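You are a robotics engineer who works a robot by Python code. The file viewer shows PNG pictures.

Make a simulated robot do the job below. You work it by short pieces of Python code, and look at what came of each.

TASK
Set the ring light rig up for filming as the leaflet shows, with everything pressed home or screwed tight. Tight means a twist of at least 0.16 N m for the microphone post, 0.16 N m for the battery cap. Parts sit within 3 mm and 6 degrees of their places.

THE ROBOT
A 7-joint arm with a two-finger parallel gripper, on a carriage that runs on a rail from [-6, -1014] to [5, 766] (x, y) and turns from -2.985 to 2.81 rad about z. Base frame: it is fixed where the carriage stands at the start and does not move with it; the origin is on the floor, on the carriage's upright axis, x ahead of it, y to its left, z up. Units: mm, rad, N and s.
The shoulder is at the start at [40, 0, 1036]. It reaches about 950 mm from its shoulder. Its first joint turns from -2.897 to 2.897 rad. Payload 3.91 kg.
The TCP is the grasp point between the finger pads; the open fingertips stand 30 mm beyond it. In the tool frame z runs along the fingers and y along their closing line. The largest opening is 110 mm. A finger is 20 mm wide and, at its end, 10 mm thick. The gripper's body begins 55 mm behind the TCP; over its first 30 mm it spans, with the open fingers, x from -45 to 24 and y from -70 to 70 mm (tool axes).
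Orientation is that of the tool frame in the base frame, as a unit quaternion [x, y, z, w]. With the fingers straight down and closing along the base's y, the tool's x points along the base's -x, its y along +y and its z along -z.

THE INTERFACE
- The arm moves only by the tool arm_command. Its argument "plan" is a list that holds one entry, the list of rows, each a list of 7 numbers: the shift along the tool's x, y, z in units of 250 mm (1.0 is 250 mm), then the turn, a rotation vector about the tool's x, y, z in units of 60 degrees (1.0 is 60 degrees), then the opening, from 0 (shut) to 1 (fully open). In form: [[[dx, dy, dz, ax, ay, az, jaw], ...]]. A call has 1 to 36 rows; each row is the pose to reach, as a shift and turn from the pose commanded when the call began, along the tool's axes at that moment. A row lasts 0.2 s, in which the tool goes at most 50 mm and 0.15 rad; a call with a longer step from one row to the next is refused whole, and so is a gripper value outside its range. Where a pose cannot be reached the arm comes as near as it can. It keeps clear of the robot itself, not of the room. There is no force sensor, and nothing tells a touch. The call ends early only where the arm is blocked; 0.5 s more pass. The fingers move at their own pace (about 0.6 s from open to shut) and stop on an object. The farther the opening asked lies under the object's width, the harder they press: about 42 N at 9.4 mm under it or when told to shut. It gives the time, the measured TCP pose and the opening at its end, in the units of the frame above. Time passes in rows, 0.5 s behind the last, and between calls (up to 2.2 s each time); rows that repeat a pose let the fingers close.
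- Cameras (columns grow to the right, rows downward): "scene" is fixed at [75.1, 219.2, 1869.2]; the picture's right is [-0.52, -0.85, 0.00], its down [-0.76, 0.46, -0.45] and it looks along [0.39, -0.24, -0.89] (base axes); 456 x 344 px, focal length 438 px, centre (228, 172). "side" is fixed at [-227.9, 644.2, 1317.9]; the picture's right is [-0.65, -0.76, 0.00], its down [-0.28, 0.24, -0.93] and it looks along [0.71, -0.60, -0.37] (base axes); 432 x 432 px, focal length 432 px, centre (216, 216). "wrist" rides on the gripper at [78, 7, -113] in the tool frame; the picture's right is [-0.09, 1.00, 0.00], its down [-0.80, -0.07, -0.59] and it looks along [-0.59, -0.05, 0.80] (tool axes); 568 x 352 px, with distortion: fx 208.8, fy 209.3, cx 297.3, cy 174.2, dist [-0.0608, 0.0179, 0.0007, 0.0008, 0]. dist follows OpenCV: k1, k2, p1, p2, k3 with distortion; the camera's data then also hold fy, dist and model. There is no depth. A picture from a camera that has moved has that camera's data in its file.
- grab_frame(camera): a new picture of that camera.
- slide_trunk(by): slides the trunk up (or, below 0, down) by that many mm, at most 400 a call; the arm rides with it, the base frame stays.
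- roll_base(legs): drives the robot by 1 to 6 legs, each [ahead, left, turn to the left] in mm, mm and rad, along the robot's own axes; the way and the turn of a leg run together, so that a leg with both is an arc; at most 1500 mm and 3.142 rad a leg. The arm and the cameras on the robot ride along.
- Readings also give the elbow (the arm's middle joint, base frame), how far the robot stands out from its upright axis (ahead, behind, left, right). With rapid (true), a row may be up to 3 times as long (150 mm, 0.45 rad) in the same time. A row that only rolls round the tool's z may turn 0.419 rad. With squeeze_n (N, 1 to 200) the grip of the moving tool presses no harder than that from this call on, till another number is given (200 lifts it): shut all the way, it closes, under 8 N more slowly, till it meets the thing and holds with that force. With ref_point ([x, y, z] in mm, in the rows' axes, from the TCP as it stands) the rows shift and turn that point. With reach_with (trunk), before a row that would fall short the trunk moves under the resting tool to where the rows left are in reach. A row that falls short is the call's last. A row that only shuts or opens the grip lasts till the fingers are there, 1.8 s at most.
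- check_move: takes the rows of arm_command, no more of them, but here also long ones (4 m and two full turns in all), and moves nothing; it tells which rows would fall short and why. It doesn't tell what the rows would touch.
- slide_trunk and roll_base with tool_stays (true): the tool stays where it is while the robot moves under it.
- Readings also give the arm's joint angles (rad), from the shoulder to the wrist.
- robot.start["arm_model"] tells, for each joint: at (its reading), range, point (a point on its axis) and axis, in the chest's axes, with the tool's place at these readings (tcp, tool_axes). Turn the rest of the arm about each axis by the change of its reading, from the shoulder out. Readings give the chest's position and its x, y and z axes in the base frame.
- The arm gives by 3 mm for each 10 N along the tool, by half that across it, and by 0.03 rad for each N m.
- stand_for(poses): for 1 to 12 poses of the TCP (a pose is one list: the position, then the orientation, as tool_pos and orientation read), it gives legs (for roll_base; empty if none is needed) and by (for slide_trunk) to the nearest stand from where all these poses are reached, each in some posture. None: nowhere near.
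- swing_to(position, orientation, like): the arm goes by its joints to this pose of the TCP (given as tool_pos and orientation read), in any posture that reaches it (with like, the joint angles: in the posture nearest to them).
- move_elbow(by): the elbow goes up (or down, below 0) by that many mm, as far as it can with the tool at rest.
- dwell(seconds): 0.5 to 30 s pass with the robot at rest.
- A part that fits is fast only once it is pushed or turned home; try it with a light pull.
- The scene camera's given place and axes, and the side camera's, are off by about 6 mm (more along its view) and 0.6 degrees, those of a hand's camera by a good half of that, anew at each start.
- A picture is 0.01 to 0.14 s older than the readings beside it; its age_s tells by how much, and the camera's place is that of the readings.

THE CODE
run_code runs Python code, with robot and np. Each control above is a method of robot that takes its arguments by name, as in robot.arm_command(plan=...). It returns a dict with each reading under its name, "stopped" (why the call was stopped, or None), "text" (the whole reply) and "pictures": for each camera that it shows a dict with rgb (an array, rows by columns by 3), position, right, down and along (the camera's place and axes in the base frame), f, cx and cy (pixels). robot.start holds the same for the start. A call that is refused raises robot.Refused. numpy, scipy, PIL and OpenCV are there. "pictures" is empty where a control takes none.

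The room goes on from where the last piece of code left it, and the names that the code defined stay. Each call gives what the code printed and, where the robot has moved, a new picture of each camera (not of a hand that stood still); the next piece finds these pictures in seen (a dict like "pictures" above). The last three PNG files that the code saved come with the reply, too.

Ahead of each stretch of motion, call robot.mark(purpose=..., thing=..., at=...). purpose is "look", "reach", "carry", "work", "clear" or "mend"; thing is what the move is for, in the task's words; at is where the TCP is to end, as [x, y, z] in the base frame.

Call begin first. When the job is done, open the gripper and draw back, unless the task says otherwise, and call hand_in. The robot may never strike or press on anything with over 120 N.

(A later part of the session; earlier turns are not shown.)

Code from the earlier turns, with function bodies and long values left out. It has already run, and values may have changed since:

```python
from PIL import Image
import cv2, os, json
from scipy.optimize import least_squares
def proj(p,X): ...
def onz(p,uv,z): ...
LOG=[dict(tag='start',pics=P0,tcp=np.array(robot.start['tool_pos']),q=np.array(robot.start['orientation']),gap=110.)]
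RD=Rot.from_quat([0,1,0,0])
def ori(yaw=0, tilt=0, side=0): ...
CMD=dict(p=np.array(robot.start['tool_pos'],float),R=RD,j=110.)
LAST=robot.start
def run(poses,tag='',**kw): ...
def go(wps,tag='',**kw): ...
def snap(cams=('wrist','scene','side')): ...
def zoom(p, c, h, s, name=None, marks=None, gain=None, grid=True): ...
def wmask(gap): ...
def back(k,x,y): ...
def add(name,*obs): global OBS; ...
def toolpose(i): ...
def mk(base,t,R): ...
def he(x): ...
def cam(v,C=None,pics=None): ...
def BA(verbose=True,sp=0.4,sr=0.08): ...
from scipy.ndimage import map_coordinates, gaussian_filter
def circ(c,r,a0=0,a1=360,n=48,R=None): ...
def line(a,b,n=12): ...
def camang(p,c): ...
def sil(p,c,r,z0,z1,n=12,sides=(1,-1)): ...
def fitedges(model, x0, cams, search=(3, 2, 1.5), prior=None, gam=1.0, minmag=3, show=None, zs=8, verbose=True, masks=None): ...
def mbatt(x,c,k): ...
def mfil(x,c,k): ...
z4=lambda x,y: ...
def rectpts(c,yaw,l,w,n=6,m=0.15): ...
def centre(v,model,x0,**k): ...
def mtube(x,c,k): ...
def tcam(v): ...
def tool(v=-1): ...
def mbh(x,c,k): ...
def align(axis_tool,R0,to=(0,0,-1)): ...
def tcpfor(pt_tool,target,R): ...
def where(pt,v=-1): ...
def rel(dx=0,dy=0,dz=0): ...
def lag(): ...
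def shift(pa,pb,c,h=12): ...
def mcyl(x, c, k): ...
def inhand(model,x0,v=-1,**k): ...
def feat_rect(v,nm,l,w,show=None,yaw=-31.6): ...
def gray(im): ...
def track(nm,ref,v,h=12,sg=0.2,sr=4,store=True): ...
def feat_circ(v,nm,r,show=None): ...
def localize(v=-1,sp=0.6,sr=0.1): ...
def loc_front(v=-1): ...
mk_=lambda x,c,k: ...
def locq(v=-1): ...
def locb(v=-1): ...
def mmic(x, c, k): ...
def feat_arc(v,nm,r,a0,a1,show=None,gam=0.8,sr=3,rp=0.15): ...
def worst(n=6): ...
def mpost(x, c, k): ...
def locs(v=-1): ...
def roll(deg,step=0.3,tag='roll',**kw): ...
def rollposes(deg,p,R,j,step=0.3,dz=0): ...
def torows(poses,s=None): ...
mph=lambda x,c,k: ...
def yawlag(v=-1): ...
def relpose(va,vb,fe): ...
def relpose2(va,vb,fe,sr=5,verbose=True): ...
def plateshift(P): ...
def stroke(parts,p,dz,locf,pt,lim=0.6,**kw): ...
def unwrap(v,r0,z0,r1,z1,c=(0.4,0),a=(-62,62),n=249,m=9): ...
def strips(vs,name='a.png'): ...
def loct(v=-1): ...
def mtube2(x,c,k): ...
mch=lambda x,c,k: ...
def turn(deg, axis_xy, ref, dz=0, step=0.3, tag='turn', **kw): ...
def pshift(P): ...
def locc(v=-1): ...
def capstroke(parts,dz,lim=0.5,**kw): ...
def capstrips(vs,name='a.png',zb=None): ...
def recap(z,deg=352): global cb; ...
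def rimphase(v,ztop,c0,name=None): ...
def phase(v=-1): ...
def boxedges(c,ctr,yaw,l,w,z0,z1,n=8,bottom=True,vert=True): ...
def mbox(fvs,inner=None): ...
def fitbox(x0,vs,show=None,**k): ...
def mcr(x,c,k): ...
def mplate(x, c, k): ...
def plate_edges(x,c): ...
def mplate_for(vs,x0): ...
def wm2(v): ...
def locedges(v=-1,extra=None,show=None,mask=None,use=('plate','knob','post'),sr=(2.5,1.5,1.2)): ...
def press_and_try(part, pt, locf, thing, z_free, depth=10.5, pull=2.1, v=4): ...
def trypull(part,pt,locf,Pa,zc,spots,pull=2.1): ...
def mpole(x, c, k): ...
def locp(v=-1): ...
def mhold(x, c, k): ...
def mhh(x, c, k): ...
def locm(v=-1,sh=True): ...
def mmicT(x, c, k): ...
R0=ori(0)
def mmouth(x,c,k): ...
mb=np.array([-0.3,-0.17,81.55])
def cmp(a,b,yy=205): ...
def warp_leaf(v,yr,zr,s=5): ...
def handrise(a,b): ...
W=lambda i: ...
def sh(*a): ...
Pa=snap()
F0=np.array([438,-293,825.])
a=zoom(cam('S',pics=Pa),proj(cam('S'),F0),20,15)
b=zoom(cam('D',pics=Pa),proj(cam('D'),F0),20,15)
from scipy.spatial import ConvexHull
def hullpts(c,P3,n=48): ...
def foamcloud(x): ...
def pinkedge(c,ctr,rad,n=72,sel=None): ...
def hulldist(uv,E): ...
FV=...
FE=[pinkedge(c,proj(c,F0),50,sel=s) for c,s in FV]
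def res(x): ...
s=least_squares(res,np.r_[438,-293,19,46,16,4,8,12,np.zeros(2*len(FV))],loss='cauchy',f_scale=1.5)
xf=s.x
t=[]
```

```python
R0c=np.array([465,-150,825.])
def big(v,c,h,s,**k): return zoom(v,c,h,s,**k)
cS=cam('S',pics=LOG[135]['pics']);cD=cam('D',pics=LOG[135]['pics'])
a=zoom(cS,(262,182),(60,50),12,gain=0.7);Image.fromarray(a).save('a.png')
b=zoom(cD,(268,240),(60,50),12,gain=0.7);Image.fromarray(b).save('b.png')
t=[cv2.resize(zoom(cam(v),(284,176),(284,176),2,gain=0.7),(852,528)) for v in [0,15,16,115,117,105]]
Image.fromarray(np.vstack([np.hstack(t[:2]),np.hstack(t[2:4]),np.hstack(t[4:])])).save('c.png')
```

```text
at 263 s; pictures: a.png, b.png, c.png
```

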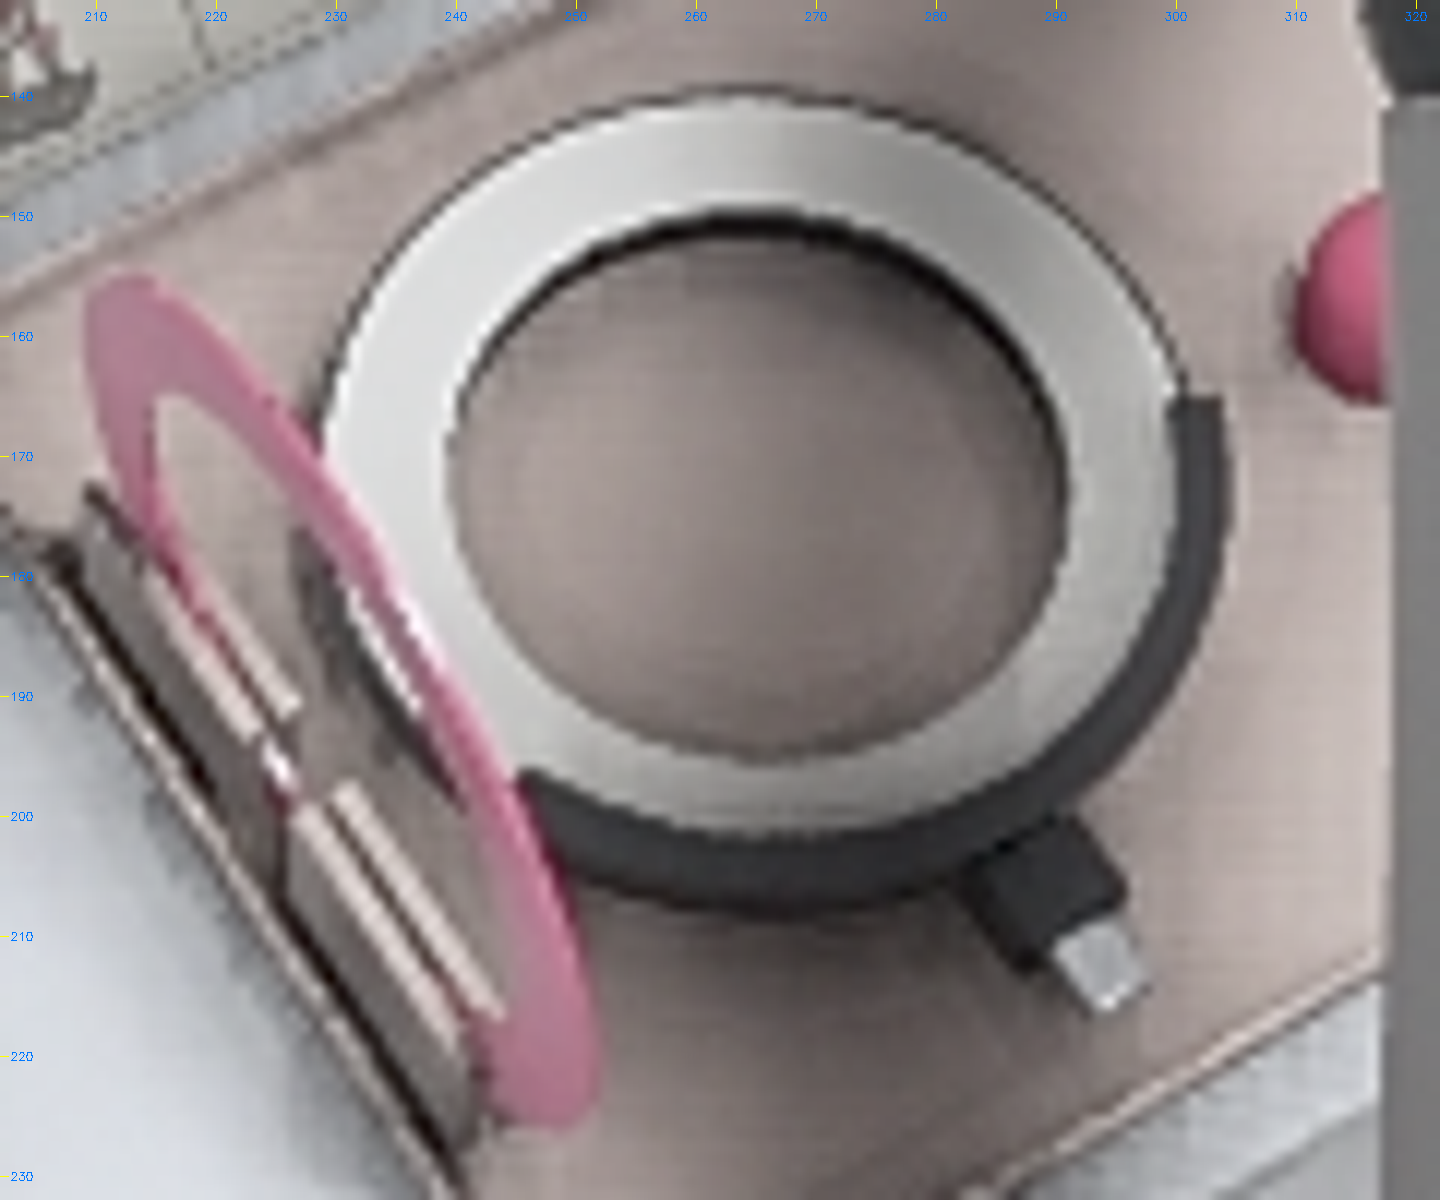

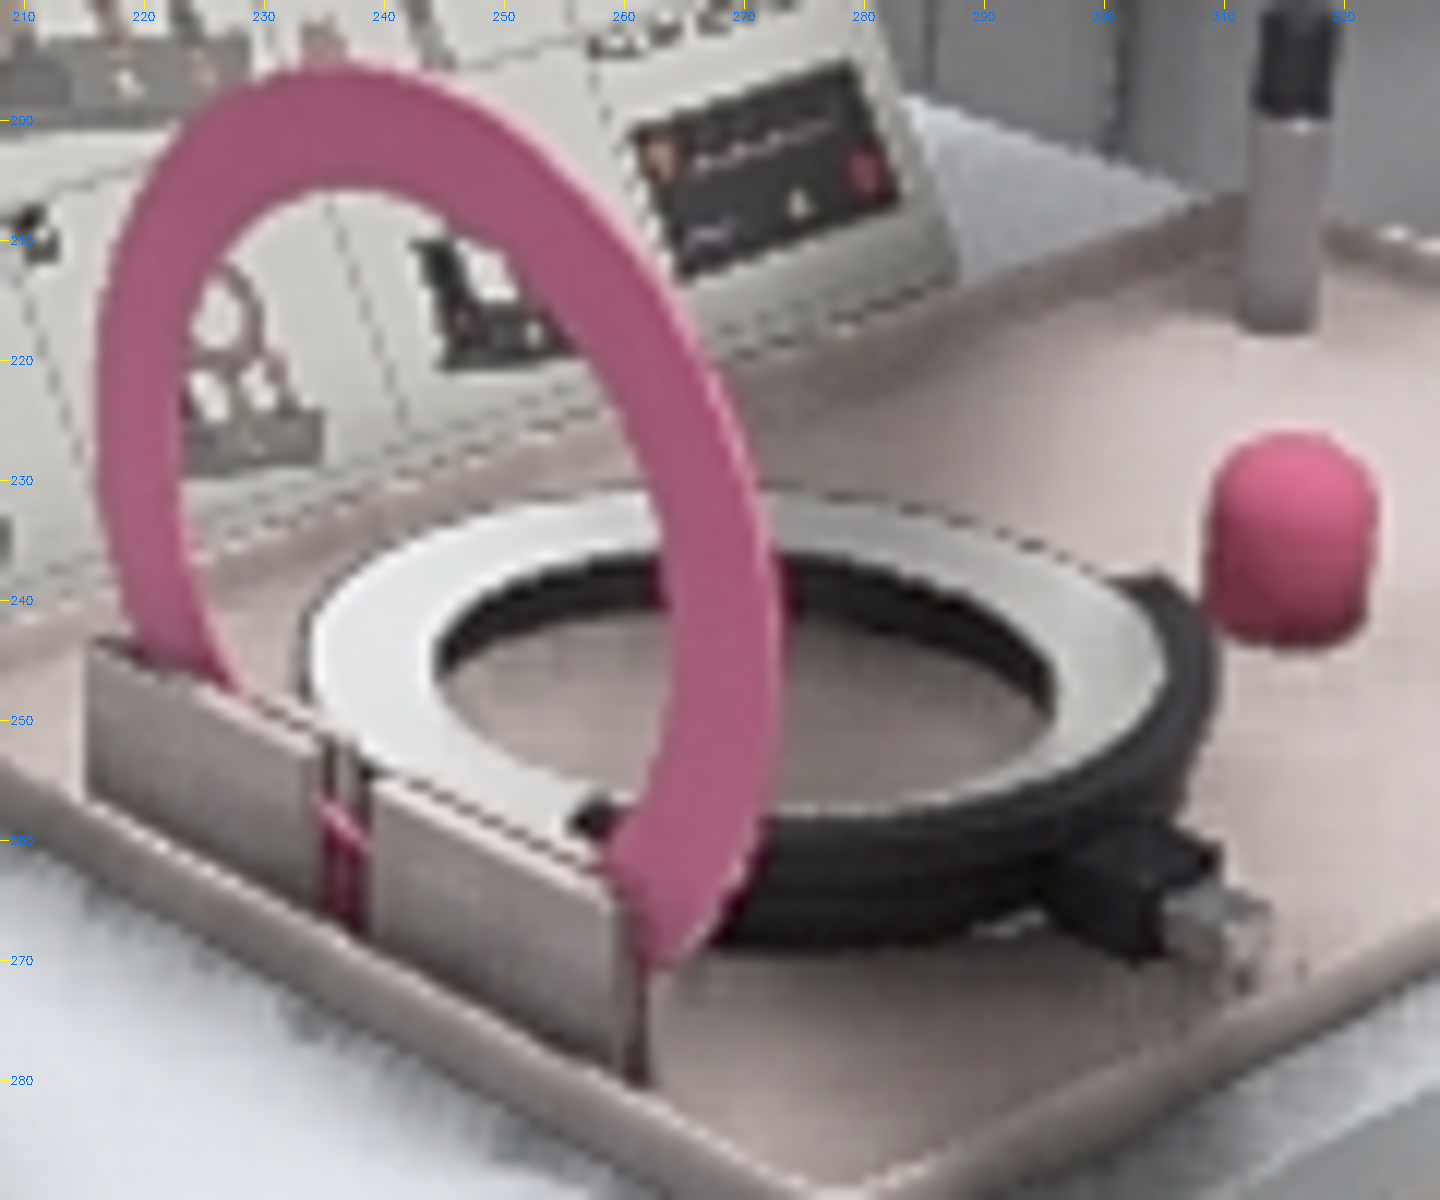

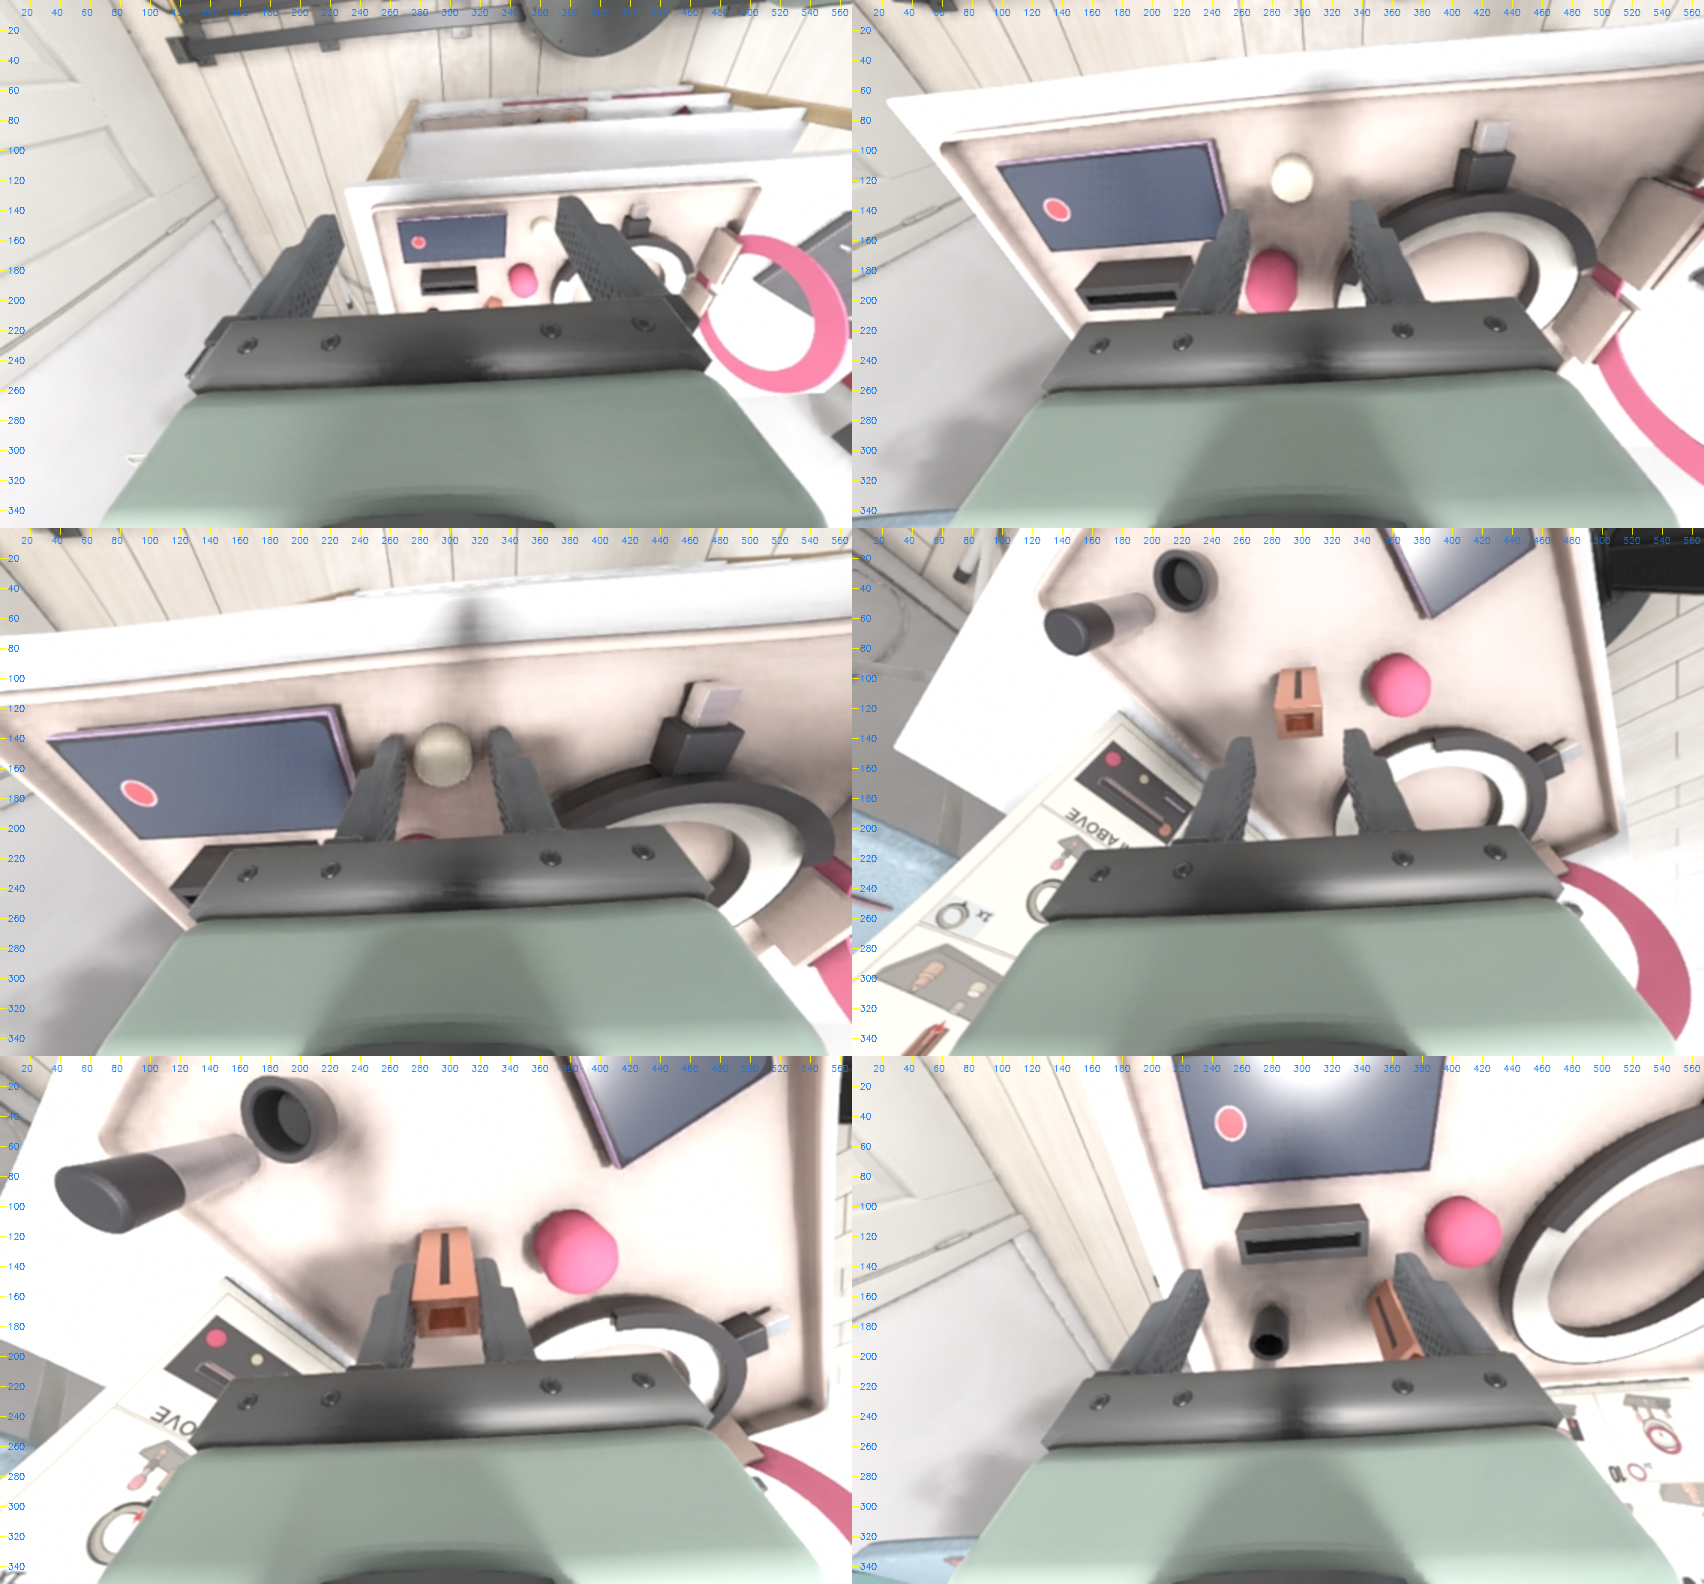

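```python
def pts(c,uvs,z): return np.array([onz(c,u,z) for u in uvs])
# rough: triangulate the lip's end and the plug's corners
for z in (822,826,830):
    E=pts(cS,[(239.5,171),(291,172),(265,149.3),(266,195),(247,154.5),(283.5,155.5),(284,189),(247,188)],z)
    A=np.c_[2*E[:,:2],np.ones(len(E))];s_=np.linalg.lstsq(A,(E[:,:2]**2).sum(1),rcond=None)[0];print(z,s_[:2],np.sqrt(s_[2]+s_[:2]@s_[:2]))
Image.fromarray(zoom(cam(15),(410,150),(110,85),7,gain=0.7)).save('a.png')
Image.fromarray(zoom(cam(16),(455,165),(110,85),7,gain=0.7)).save('b.png')
Image.fromarray(zoom(cam(117),(440,190),(110,50),7,gain=0.7)).save('c.png')
```

```text
822 [ 475.576 -148.42 ] 69.86282854286871
826 [ 474.041 -147.012] 69.59606461151273
830 [ 472.507 -145.603] 69.32930068015855
at 263 s; pictures: a.png, b.png, c.png
```

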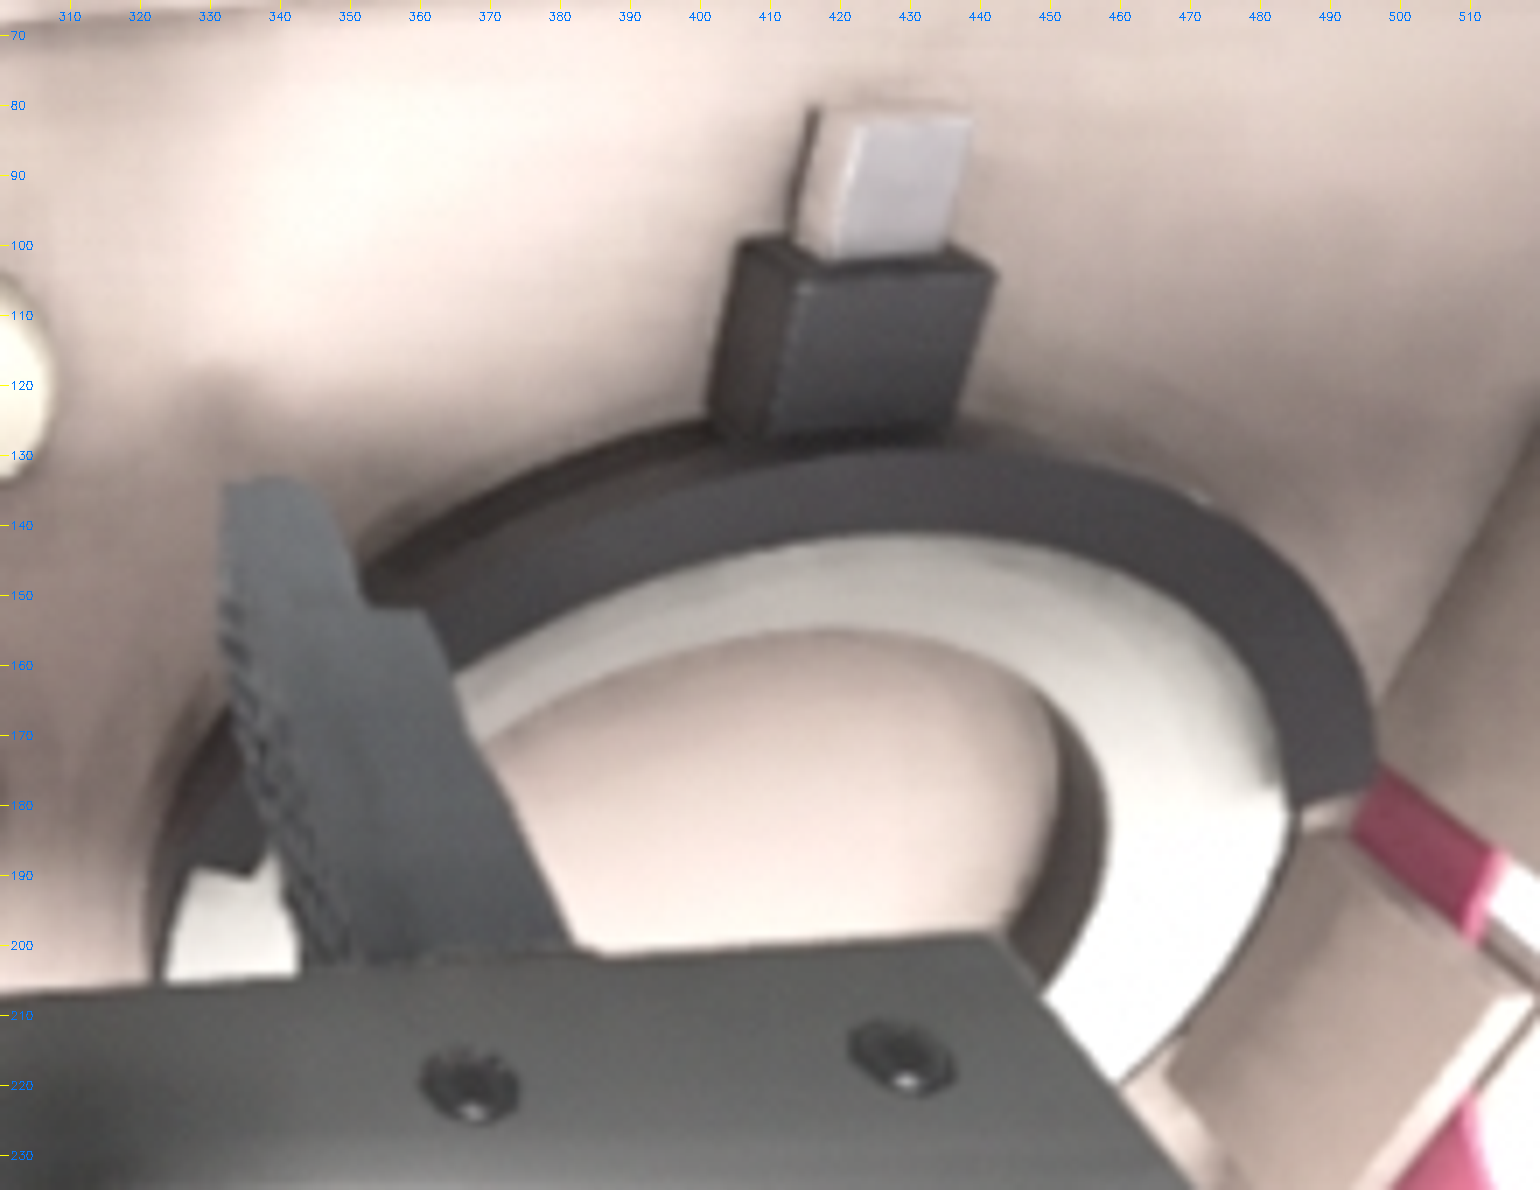

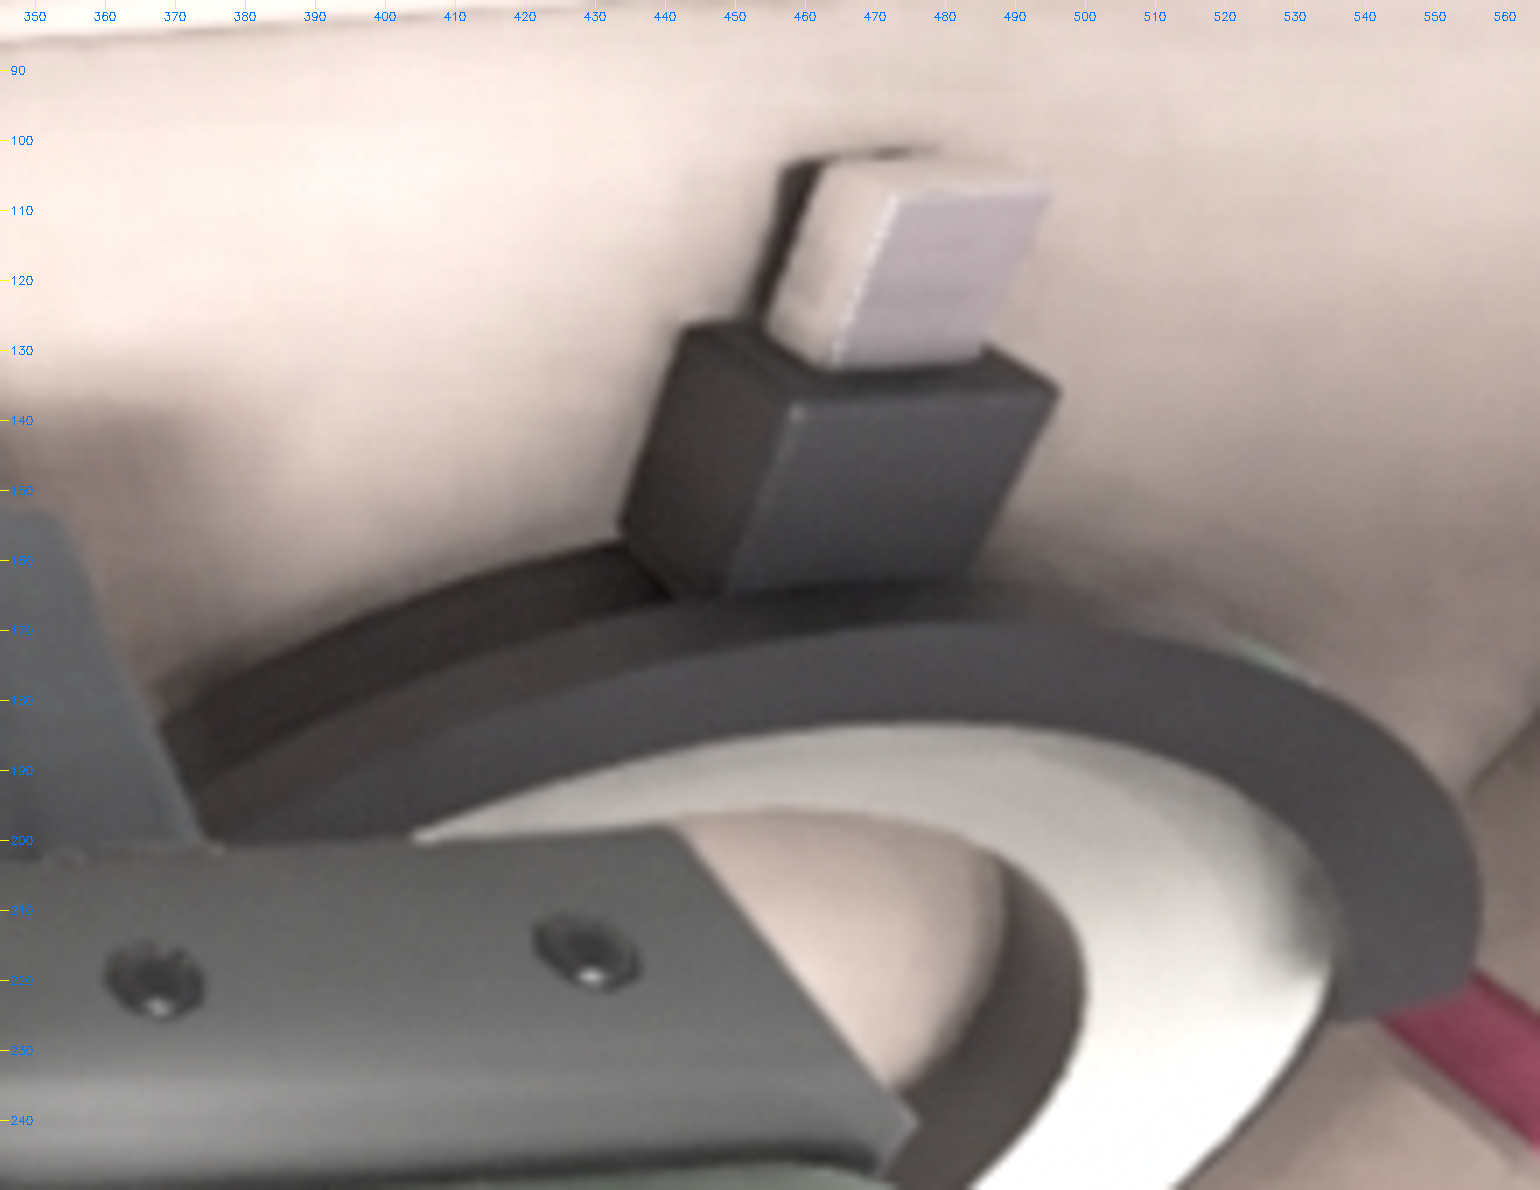

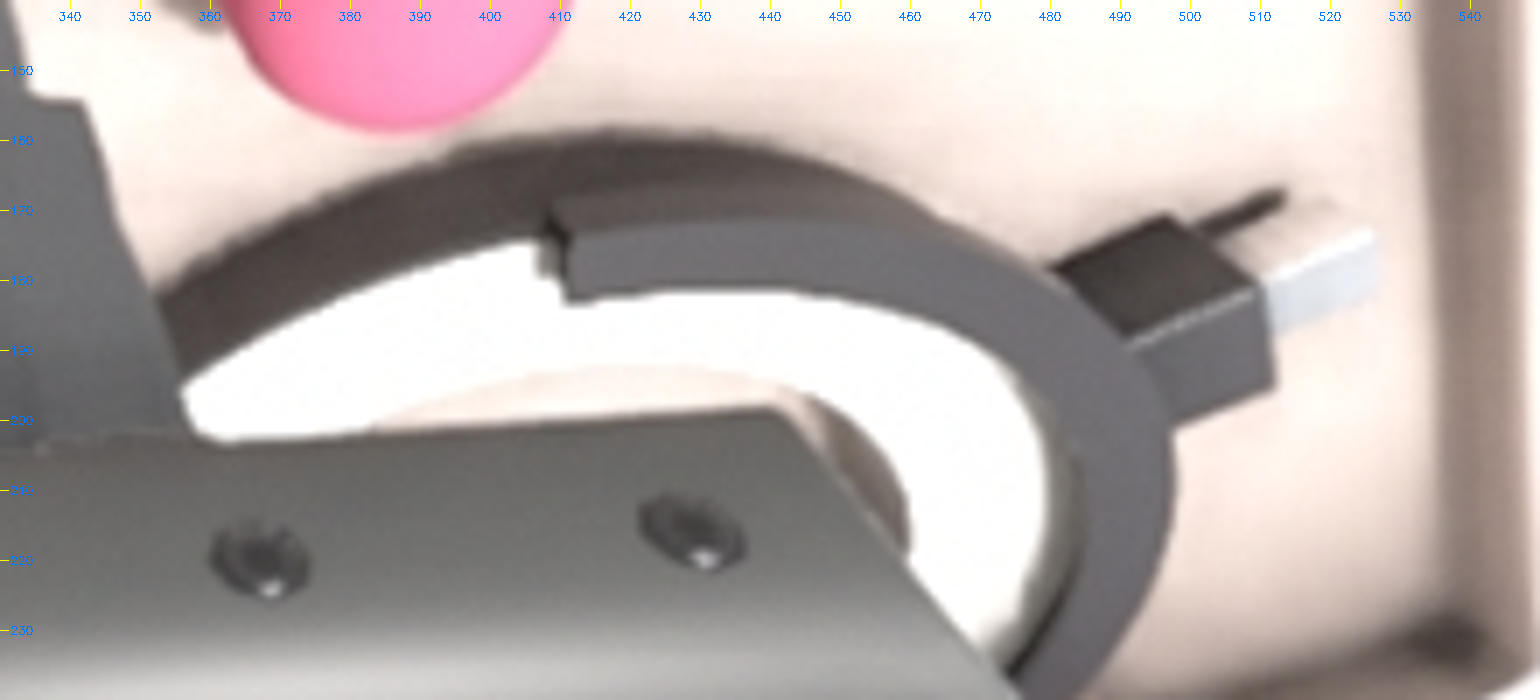

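```python
robot.mark(purpose='clear',thing='microphone',at=[416,159.4,1030])
go([dict(p=[415.9,159.2,960.2],v=6),dict(j=44,hold=1)],'mic release')
robot.mark(purpose='reach',thing='foam windscreen',at=[436.3,-295.1,840])
RF=ori(25)
w=[dict(p=[416,159.3,1040],v=28,b=30),dict(p=[425,70,1068],b=50,R=ori(5)),dict(p=[436,-130,1068],b=90,R=ori(18),j=54),dict(p=[436.3,-295.1,945],b=30,R=RF,j=56),dict(p=[436.3,-295.1,900],v=18)]
go(w,'foam hover')
P=snap();v=len(LOG)-1
def fitfoam(c,x0,sel=None,show=None,Rm=None,prior=(3,3,0.3)):
    Cl=foamcloud(xf[2:8]);Cl=Cl if Rm is None else Rm.apply(Cl)
    ctr=proj(c,np.array(x0)+Cl.mean(0));E=pinkedge(c,ctr,60,sel=sel)
    s=least_squares(lambda x:np.r_[hulldist(proj(c,Cl+x),E)/0.3,(x-x0)/np.array(prior)],np.array(x0,float),loss='cauchy',f_scale=1.2)
    if show: zoom(c,ctr,48,8,show,marks=[E,proj(c,hullpts(c,Cl+s.x))])
    print('foam',s.x,np.median(abs(s.fun))*.3,len(E));return s.x
m=wmask(LOG[v]['gap'])
fx=fitfoam(cam(v),np.array([436.3,-295.1,803.2]),sel=lambda p:m[int(p[1]),int(p[0])]>0,show='a.png')
```

```text
[155] mic release t=264.3 tcp=[416.7 160.2 959.5] err=[ 0.8  1.  -0.7] rerr(deg)=[ 0.    -0.229  0.115] gap=44.1 stopped=None J=[-0.667, 0.258, -0.295, 2.121, 0.103, 0.775, 0.305]
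[156] foam hover t=268.2 tcp=[ 435.3 -295.9  898.7] err=[-1.  -0.8 -1.3] rerr(deg)=[ 0.    0.   -0.29] gap=55.0 stopped=None J=[0.218, 0.592, -0.546, 1.88, 0.424, 0.785, -1.426]
foam [ 436.691 -295.668  804.435] 0.2545440104589147 72
at 268 s; pictures: scene, wrist, side, a.png
```

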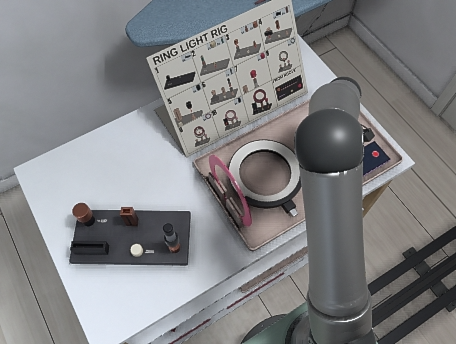

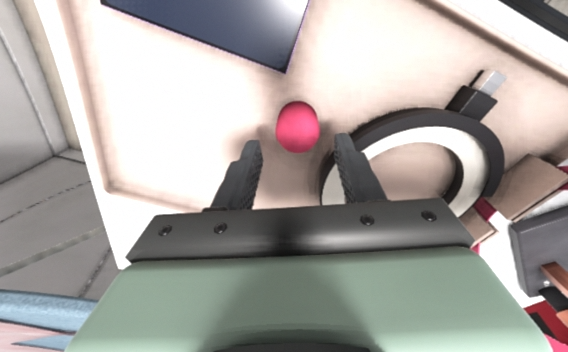

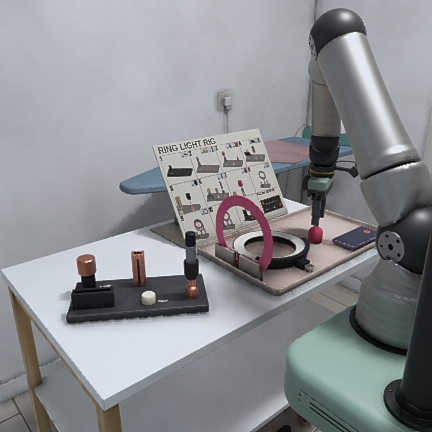

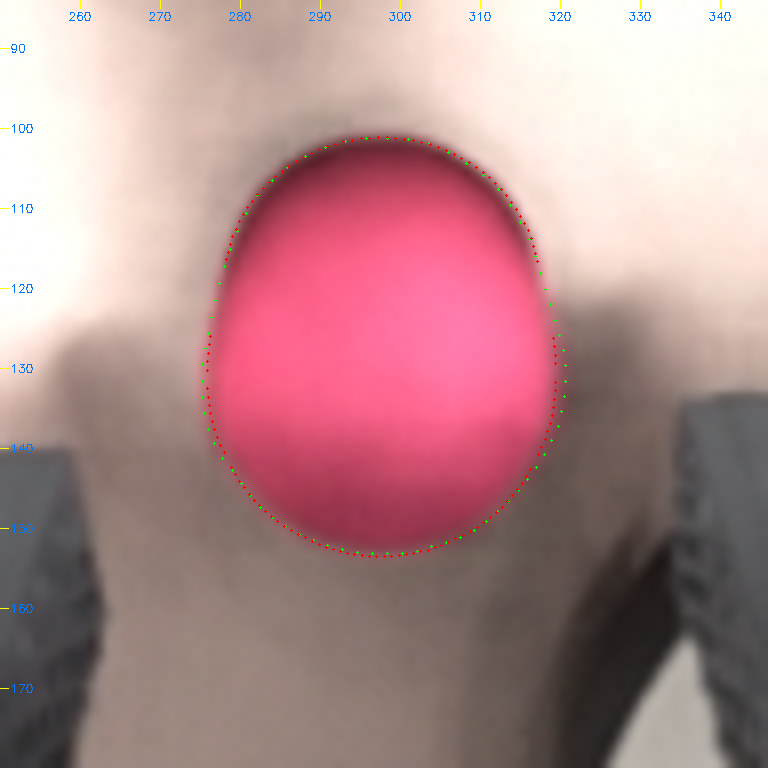

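```python
go([dict(p=[436.5,-295.5,852],v=18,b=5),dict(p=[436.5,-295.5,840.5],v=6)],'foam pre')
P=snap();v=len(LOG)-1
m=wmask(LOG[v]['gap']-4)
fx=fitfoam(cam(v),np.array([436.4,-295.6,803.2]),sel=lambda p:m[int(p[1]),int(p[0])]>0,show='a.png',prior=(3,3,0.1))
p,R=tool(v);print(R.inv().apply(fx+[0,0,20]-p), fx-p,(R*RD.inv()).as_rotvec(degrees=True))
```

```text
[157] foam pre t=269.6 tcp=[ 436.4 -294.3  838.5] err=[-0.1  1.2 -2. ] rerr(deg)=[ 0.137 -0.087 -0.29 ] gap=55.0 stopped=None J=[0.276, 0.691, -0.468, 1.897, 0.487, 0.667, -1.473]
foam [ 437.468 -294.531  801.36 ] 0.17530684835748644 61
[-1.383 -0.618 17.284] [  1.55    0.036 -37.281] [ 0.039 -0.13  24.715]
at 270 s; pictures: scene, wrist, side, a.png
```

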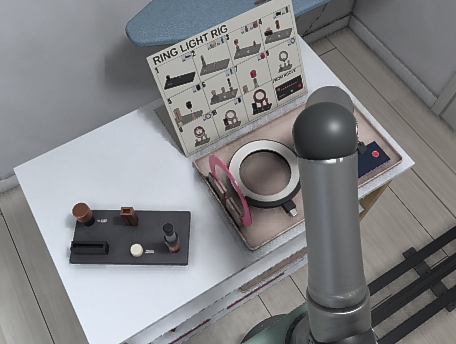

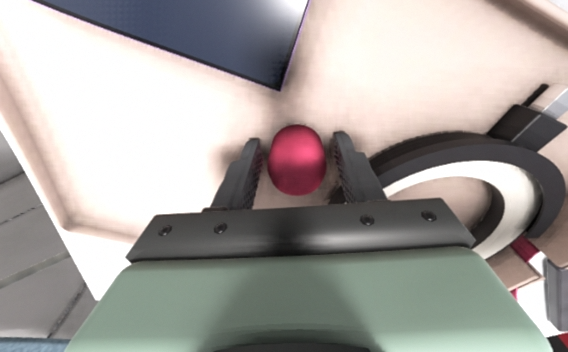

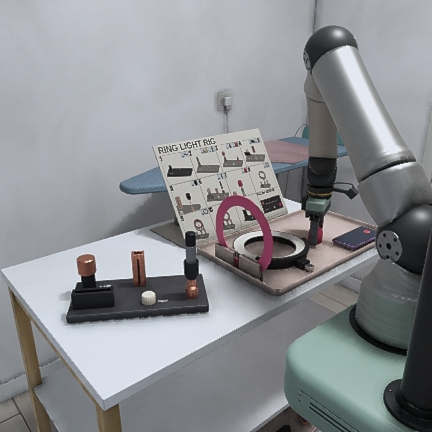

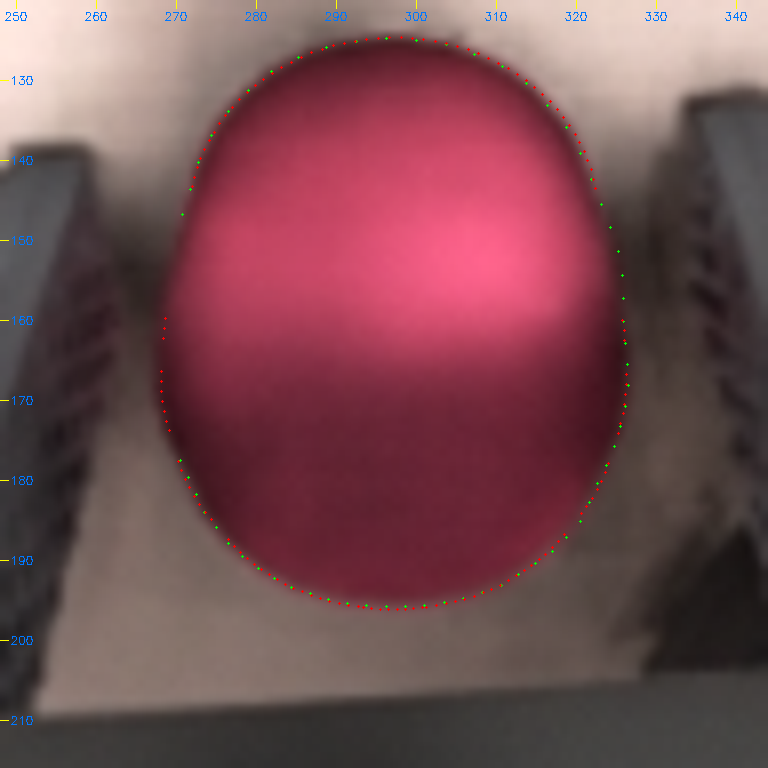

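```python
p=rel(dx=0.4,dy=-0.4)
run([(p,CMD['R'],46),(p,CMD['R'],0)],'foam grip')
P=snap();v=len(LOG)-1
# joint fit of shape (with an edge bias in px) on the near views
FV=[(cam(15),lambda p:p[1]<205 and p[0]>265),(cam(105),None),(cam(115),None),(cam(117),None),(cam(156),None),(cam(157),lambda p,m=wmask(51):m[int(p[1]),int(p[0])]>0),(cam('S',pics=Pa),None),(cam('D',pics=Pa),lambda p:p[0]>310 or p[1]<236)]
FE=[pinkedge(c,proj(c,F0),60,sel=s) for c,s in FV]
def res(x):
    C=foamcloud(x[2:8])+[x[0],x[1],803.2];off=x[9:].reshape(-1,2)
    return np.concatenate([(hulldist(proj(c,C)+o,E)-x[8])/0.3 for (c,s),E,o in zip(FV,FE,off)]+[off.ravel()/0.15,[(x[4]-15)/1.5]])
s=least_squares(res,np.r_[xf[:4],15,xf[5:8],0.2,np.zeros(2*len(FV))],loss='cauchy',f_scale=1.5);xf=s.x;print(xf[:9],xf[9:].round(1),np.median(abs(s.fun))*.3)
def foamhand(v,z,show=None):
    c=tcam(v);Cl=foamcloud(xf[2:8])*[1,1,-1];E=pinkedge(c,proj(c,np.array([0,0,z-24.])),60,sel=lambda p:abs(p[0]-297)<24)
    s=least_squares(lambda x:(hulldist(proj(c,Cl+[x[0],x[1],z]),E)-x[2])/0.3,[0,0,0.2],loss='cauchy',f_scale=1.2)
    if show: zoom(c,(297,160),48,8,show,marks=[E,proj(c,hullpts(c,Cl+[s.x[0],s.x[1],z]))])
    print('foam in hand',s.x,np.median(abs(s.fun))*.3,len(E));return np.array([s.x[0],s.x[1],z])
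z=tool(v)[0][2]-803.2;print(z,LAST['tool_pos'])
fb=foamhand(v,z,'a.png');print(where(fb))
```

```text
[158] foam grip t=270.8 tcp=[ 437.3 -294.7  840.7] err=[0.4 1.2 0.2] rerr(deg)=[ 0.025 -0.112 -0.042] gap=37.7 stopped=None J=[0.279, 0.693, -0.466, 1.892, 0.485, 0.668, -1.475]
[ 437.306 -294.611   20.238   46.167   14.483    4.273    7.34    18.381   -0.187] [ 0.  -0.2 -0.   0.   1.  -0.1 -0.   0.1 -0.8  0.5 -0.   0.1  0.3 -0.2  0.4  0.1] 0.17712489276122198
36.614590134150376 [437.3, -294.7, 840.7]
foam in hand [-2.204 -0.112 -0.193] 0.1308295052926582 38
[ 438.634 -294.551  803.204]
at 271 s; pictures: scene, wrist, side, a.png
```

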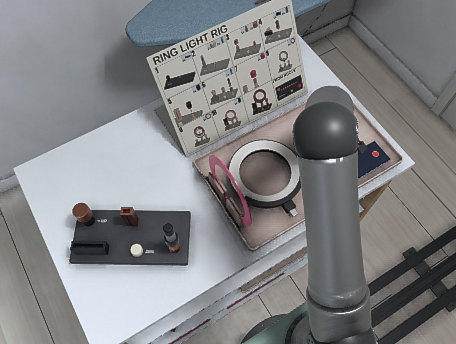

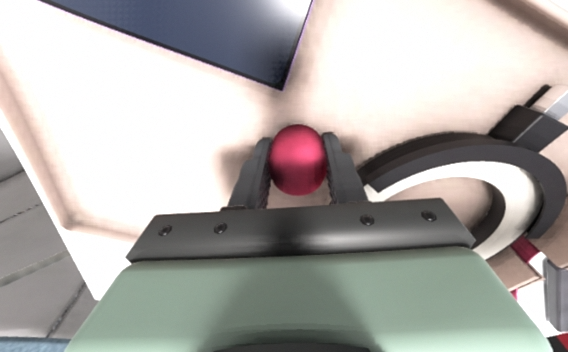

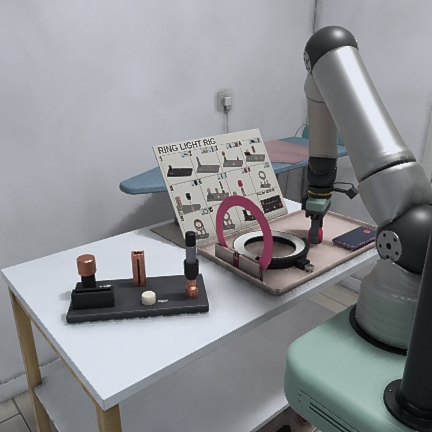

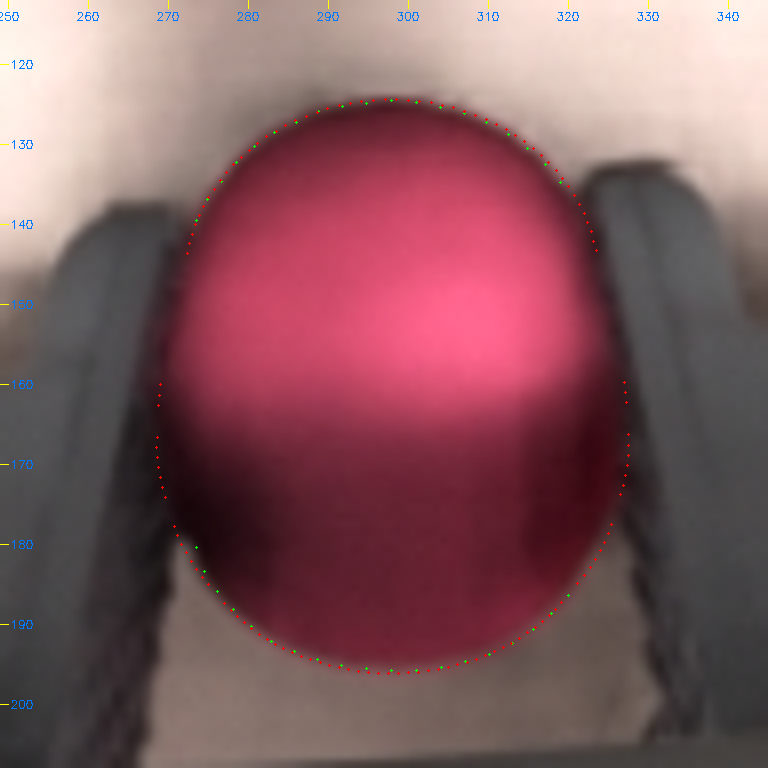

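```python
MT=967.1
fb=np.array([-1.3,-0.15,36.6])
robot.mark(purpose='carry',thing='foam windscreen',at=[416,159.2,MT+36.6-27])
t=tcpfor(fb,[416.85,159.05,MT+38],R0);print(t)
w=[dict(p=rel(dz=70),v=25,b=40),dict(p=[432,-130,1072],b=80,R=ori(12)),dict(p=[420,90,1074],b=40,R=ori(2)),dict(p=t+[0,0,18],b=12,R=R0,v=30),dict(p=t,v=10)]
go(w,'foam over mic')
P=snap();v=len(LOG)-1
locm()
zoom(P['wrist'],(297,130),(70,75),7,'a.png',gain=0.7)
zoom(cam('D',pics=P),(190,235),(35,65),8,'b.png',gain=0.7)
```

```text
[ 415.55  159.2  1041.7 ]
[159] foam over mic t=274.6 tcp=[ 417.7  160.8 1040.8] err=[ 2.15  1.6  -0.9 ] rerr(deg)=[0.115 0.115 0.   ] gap=37.6 stopped=None J=[-0.679, 0.134, -0.302, 2.012, 0.051, 1.002, 0.353]
foot [417.548 159.144  13.298]
loc 159 [-0.387  0.001  0.055  0.006  0.043 -0.006] res [-0.1 -0.7  0.4  1.1 -0.3 -0.4]
at 275 s; pictures: scene, wrist, side, a.png, b.png
```

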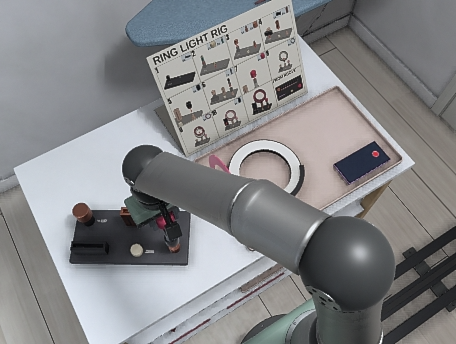

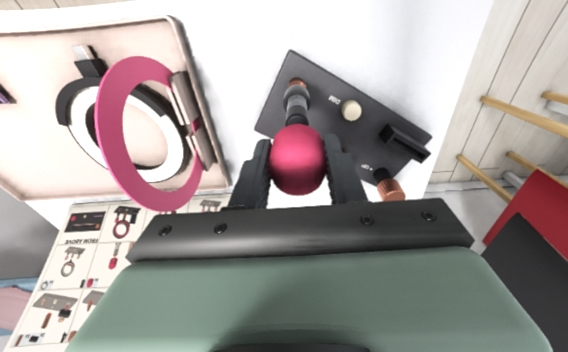

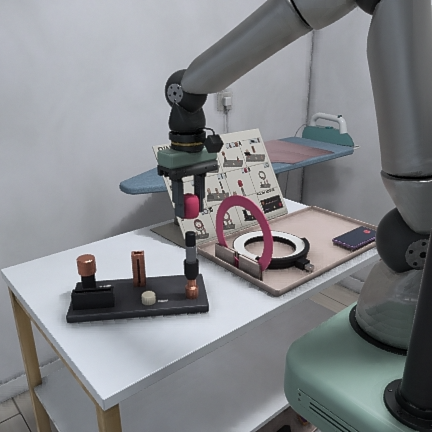

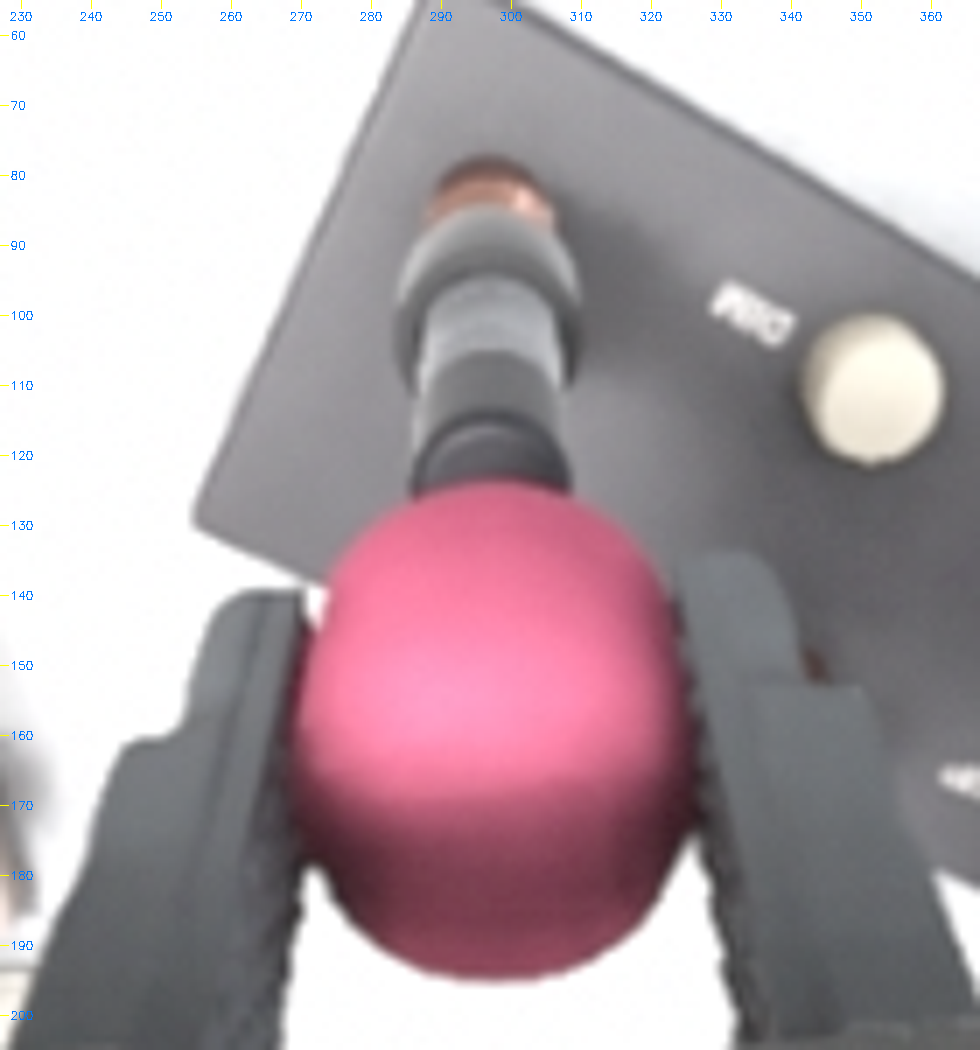

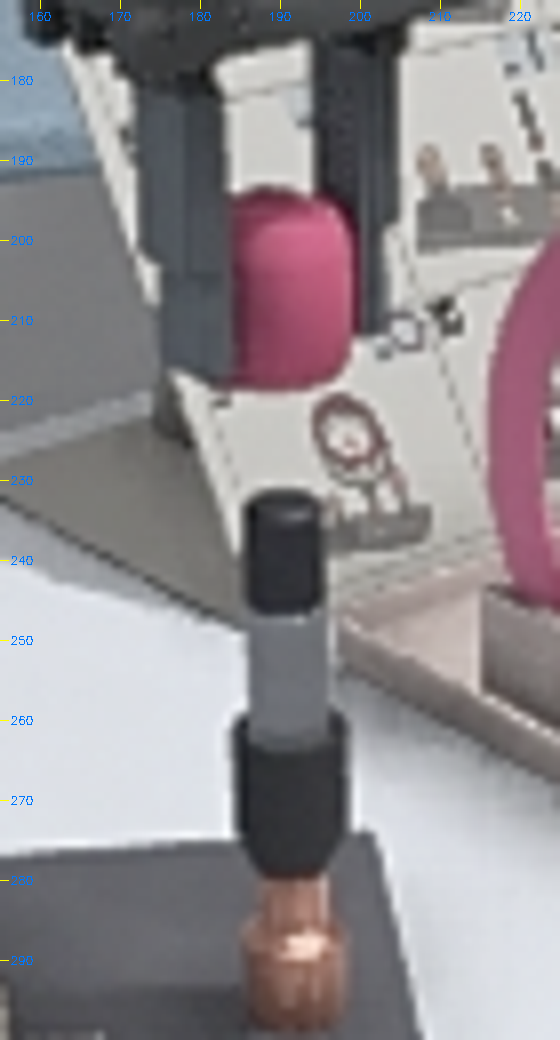

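```python
v=159;c=cam(v);cD=cam('D',pics=LOG[v]['pics'])
def mtop(x,c,k):
    a=camang(c,[x[0],x[1],0])
    if k==0: return [circ([x[0],x[1],MT-2],10.7,a-95,a+95,20),circ([x[0],x[1],MT-25.6],10.9,a-65,a+65,12)]
    return sil(c,x,10.7,MT-24,MT-3,10)
xt=fitedges(mtop,[416.85,159.05],[c,cD],search=(1.5,1.2,1),show='a.png',gam=0.8)
print(fitedges(lambda x,c,k:mtop(x,c,0),[416.85,159.05],[c],search=(1.5,1.2,1),gam=0.8))
p,R=tool(v)
def hull_poly(c,C,n=64):
    uv=proj(c,C);H=C[ConvexHull(uv).vertices];H=np.vstack([H,H[:1]]);u=proj(c,H)
    ctr=u.mean(0);ang=np.unwrap(np.arctan2(*(u-ctr).T[::-1]));tt=np.linspace(0,2*np.pi,n,endpoint=False)
    tt=ang[0]+(tt-ang[0])%(2*np.pi)
    return np.c_[[np.interp(tt,ang,H[:,i]) for i in range(3)]].T
def mfoam(x,c,k): # x,y,z(tool) h rb hb rt hd
    C=p+R.apply(foamcloud([19.55,*x[3:8]])*[1,1,-1]+x[:3]);H=hull_poly(c,C)
    return [H[7:26],H[39:58]] if k==0 else [H[np.r_[45:64,0:22]]]
x=fitedges(mfoam,[-1.3,-.15,36.6,47,15,4,7,18],[c,cD],prior=[3,.2,.5,3,1.5,2,3,3],search=(2,1.5,1),show='b.png',gam=1.0)
print('foam mouth',where(x[:3],v))
```

```text
fit [417.102 159.525] sd [0.089 0.105] n [31, 20] med px 0.2
fit [417.179 159.683] sd [0.082 0.097] n [30] med px 0.11
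[417.179 159.683]
fit [ 0.321 -0.154 35.427 43.887 16.881  6.881 13.255 16.776] sd [0.278 0.078 0.313 0.463 0.336 0.842 0.    2.076] n [37, 41] med px 0.14
foam mouth [ 416.815  160.078 1005.479]
at 275 s; pictures: a.png, b.png
```

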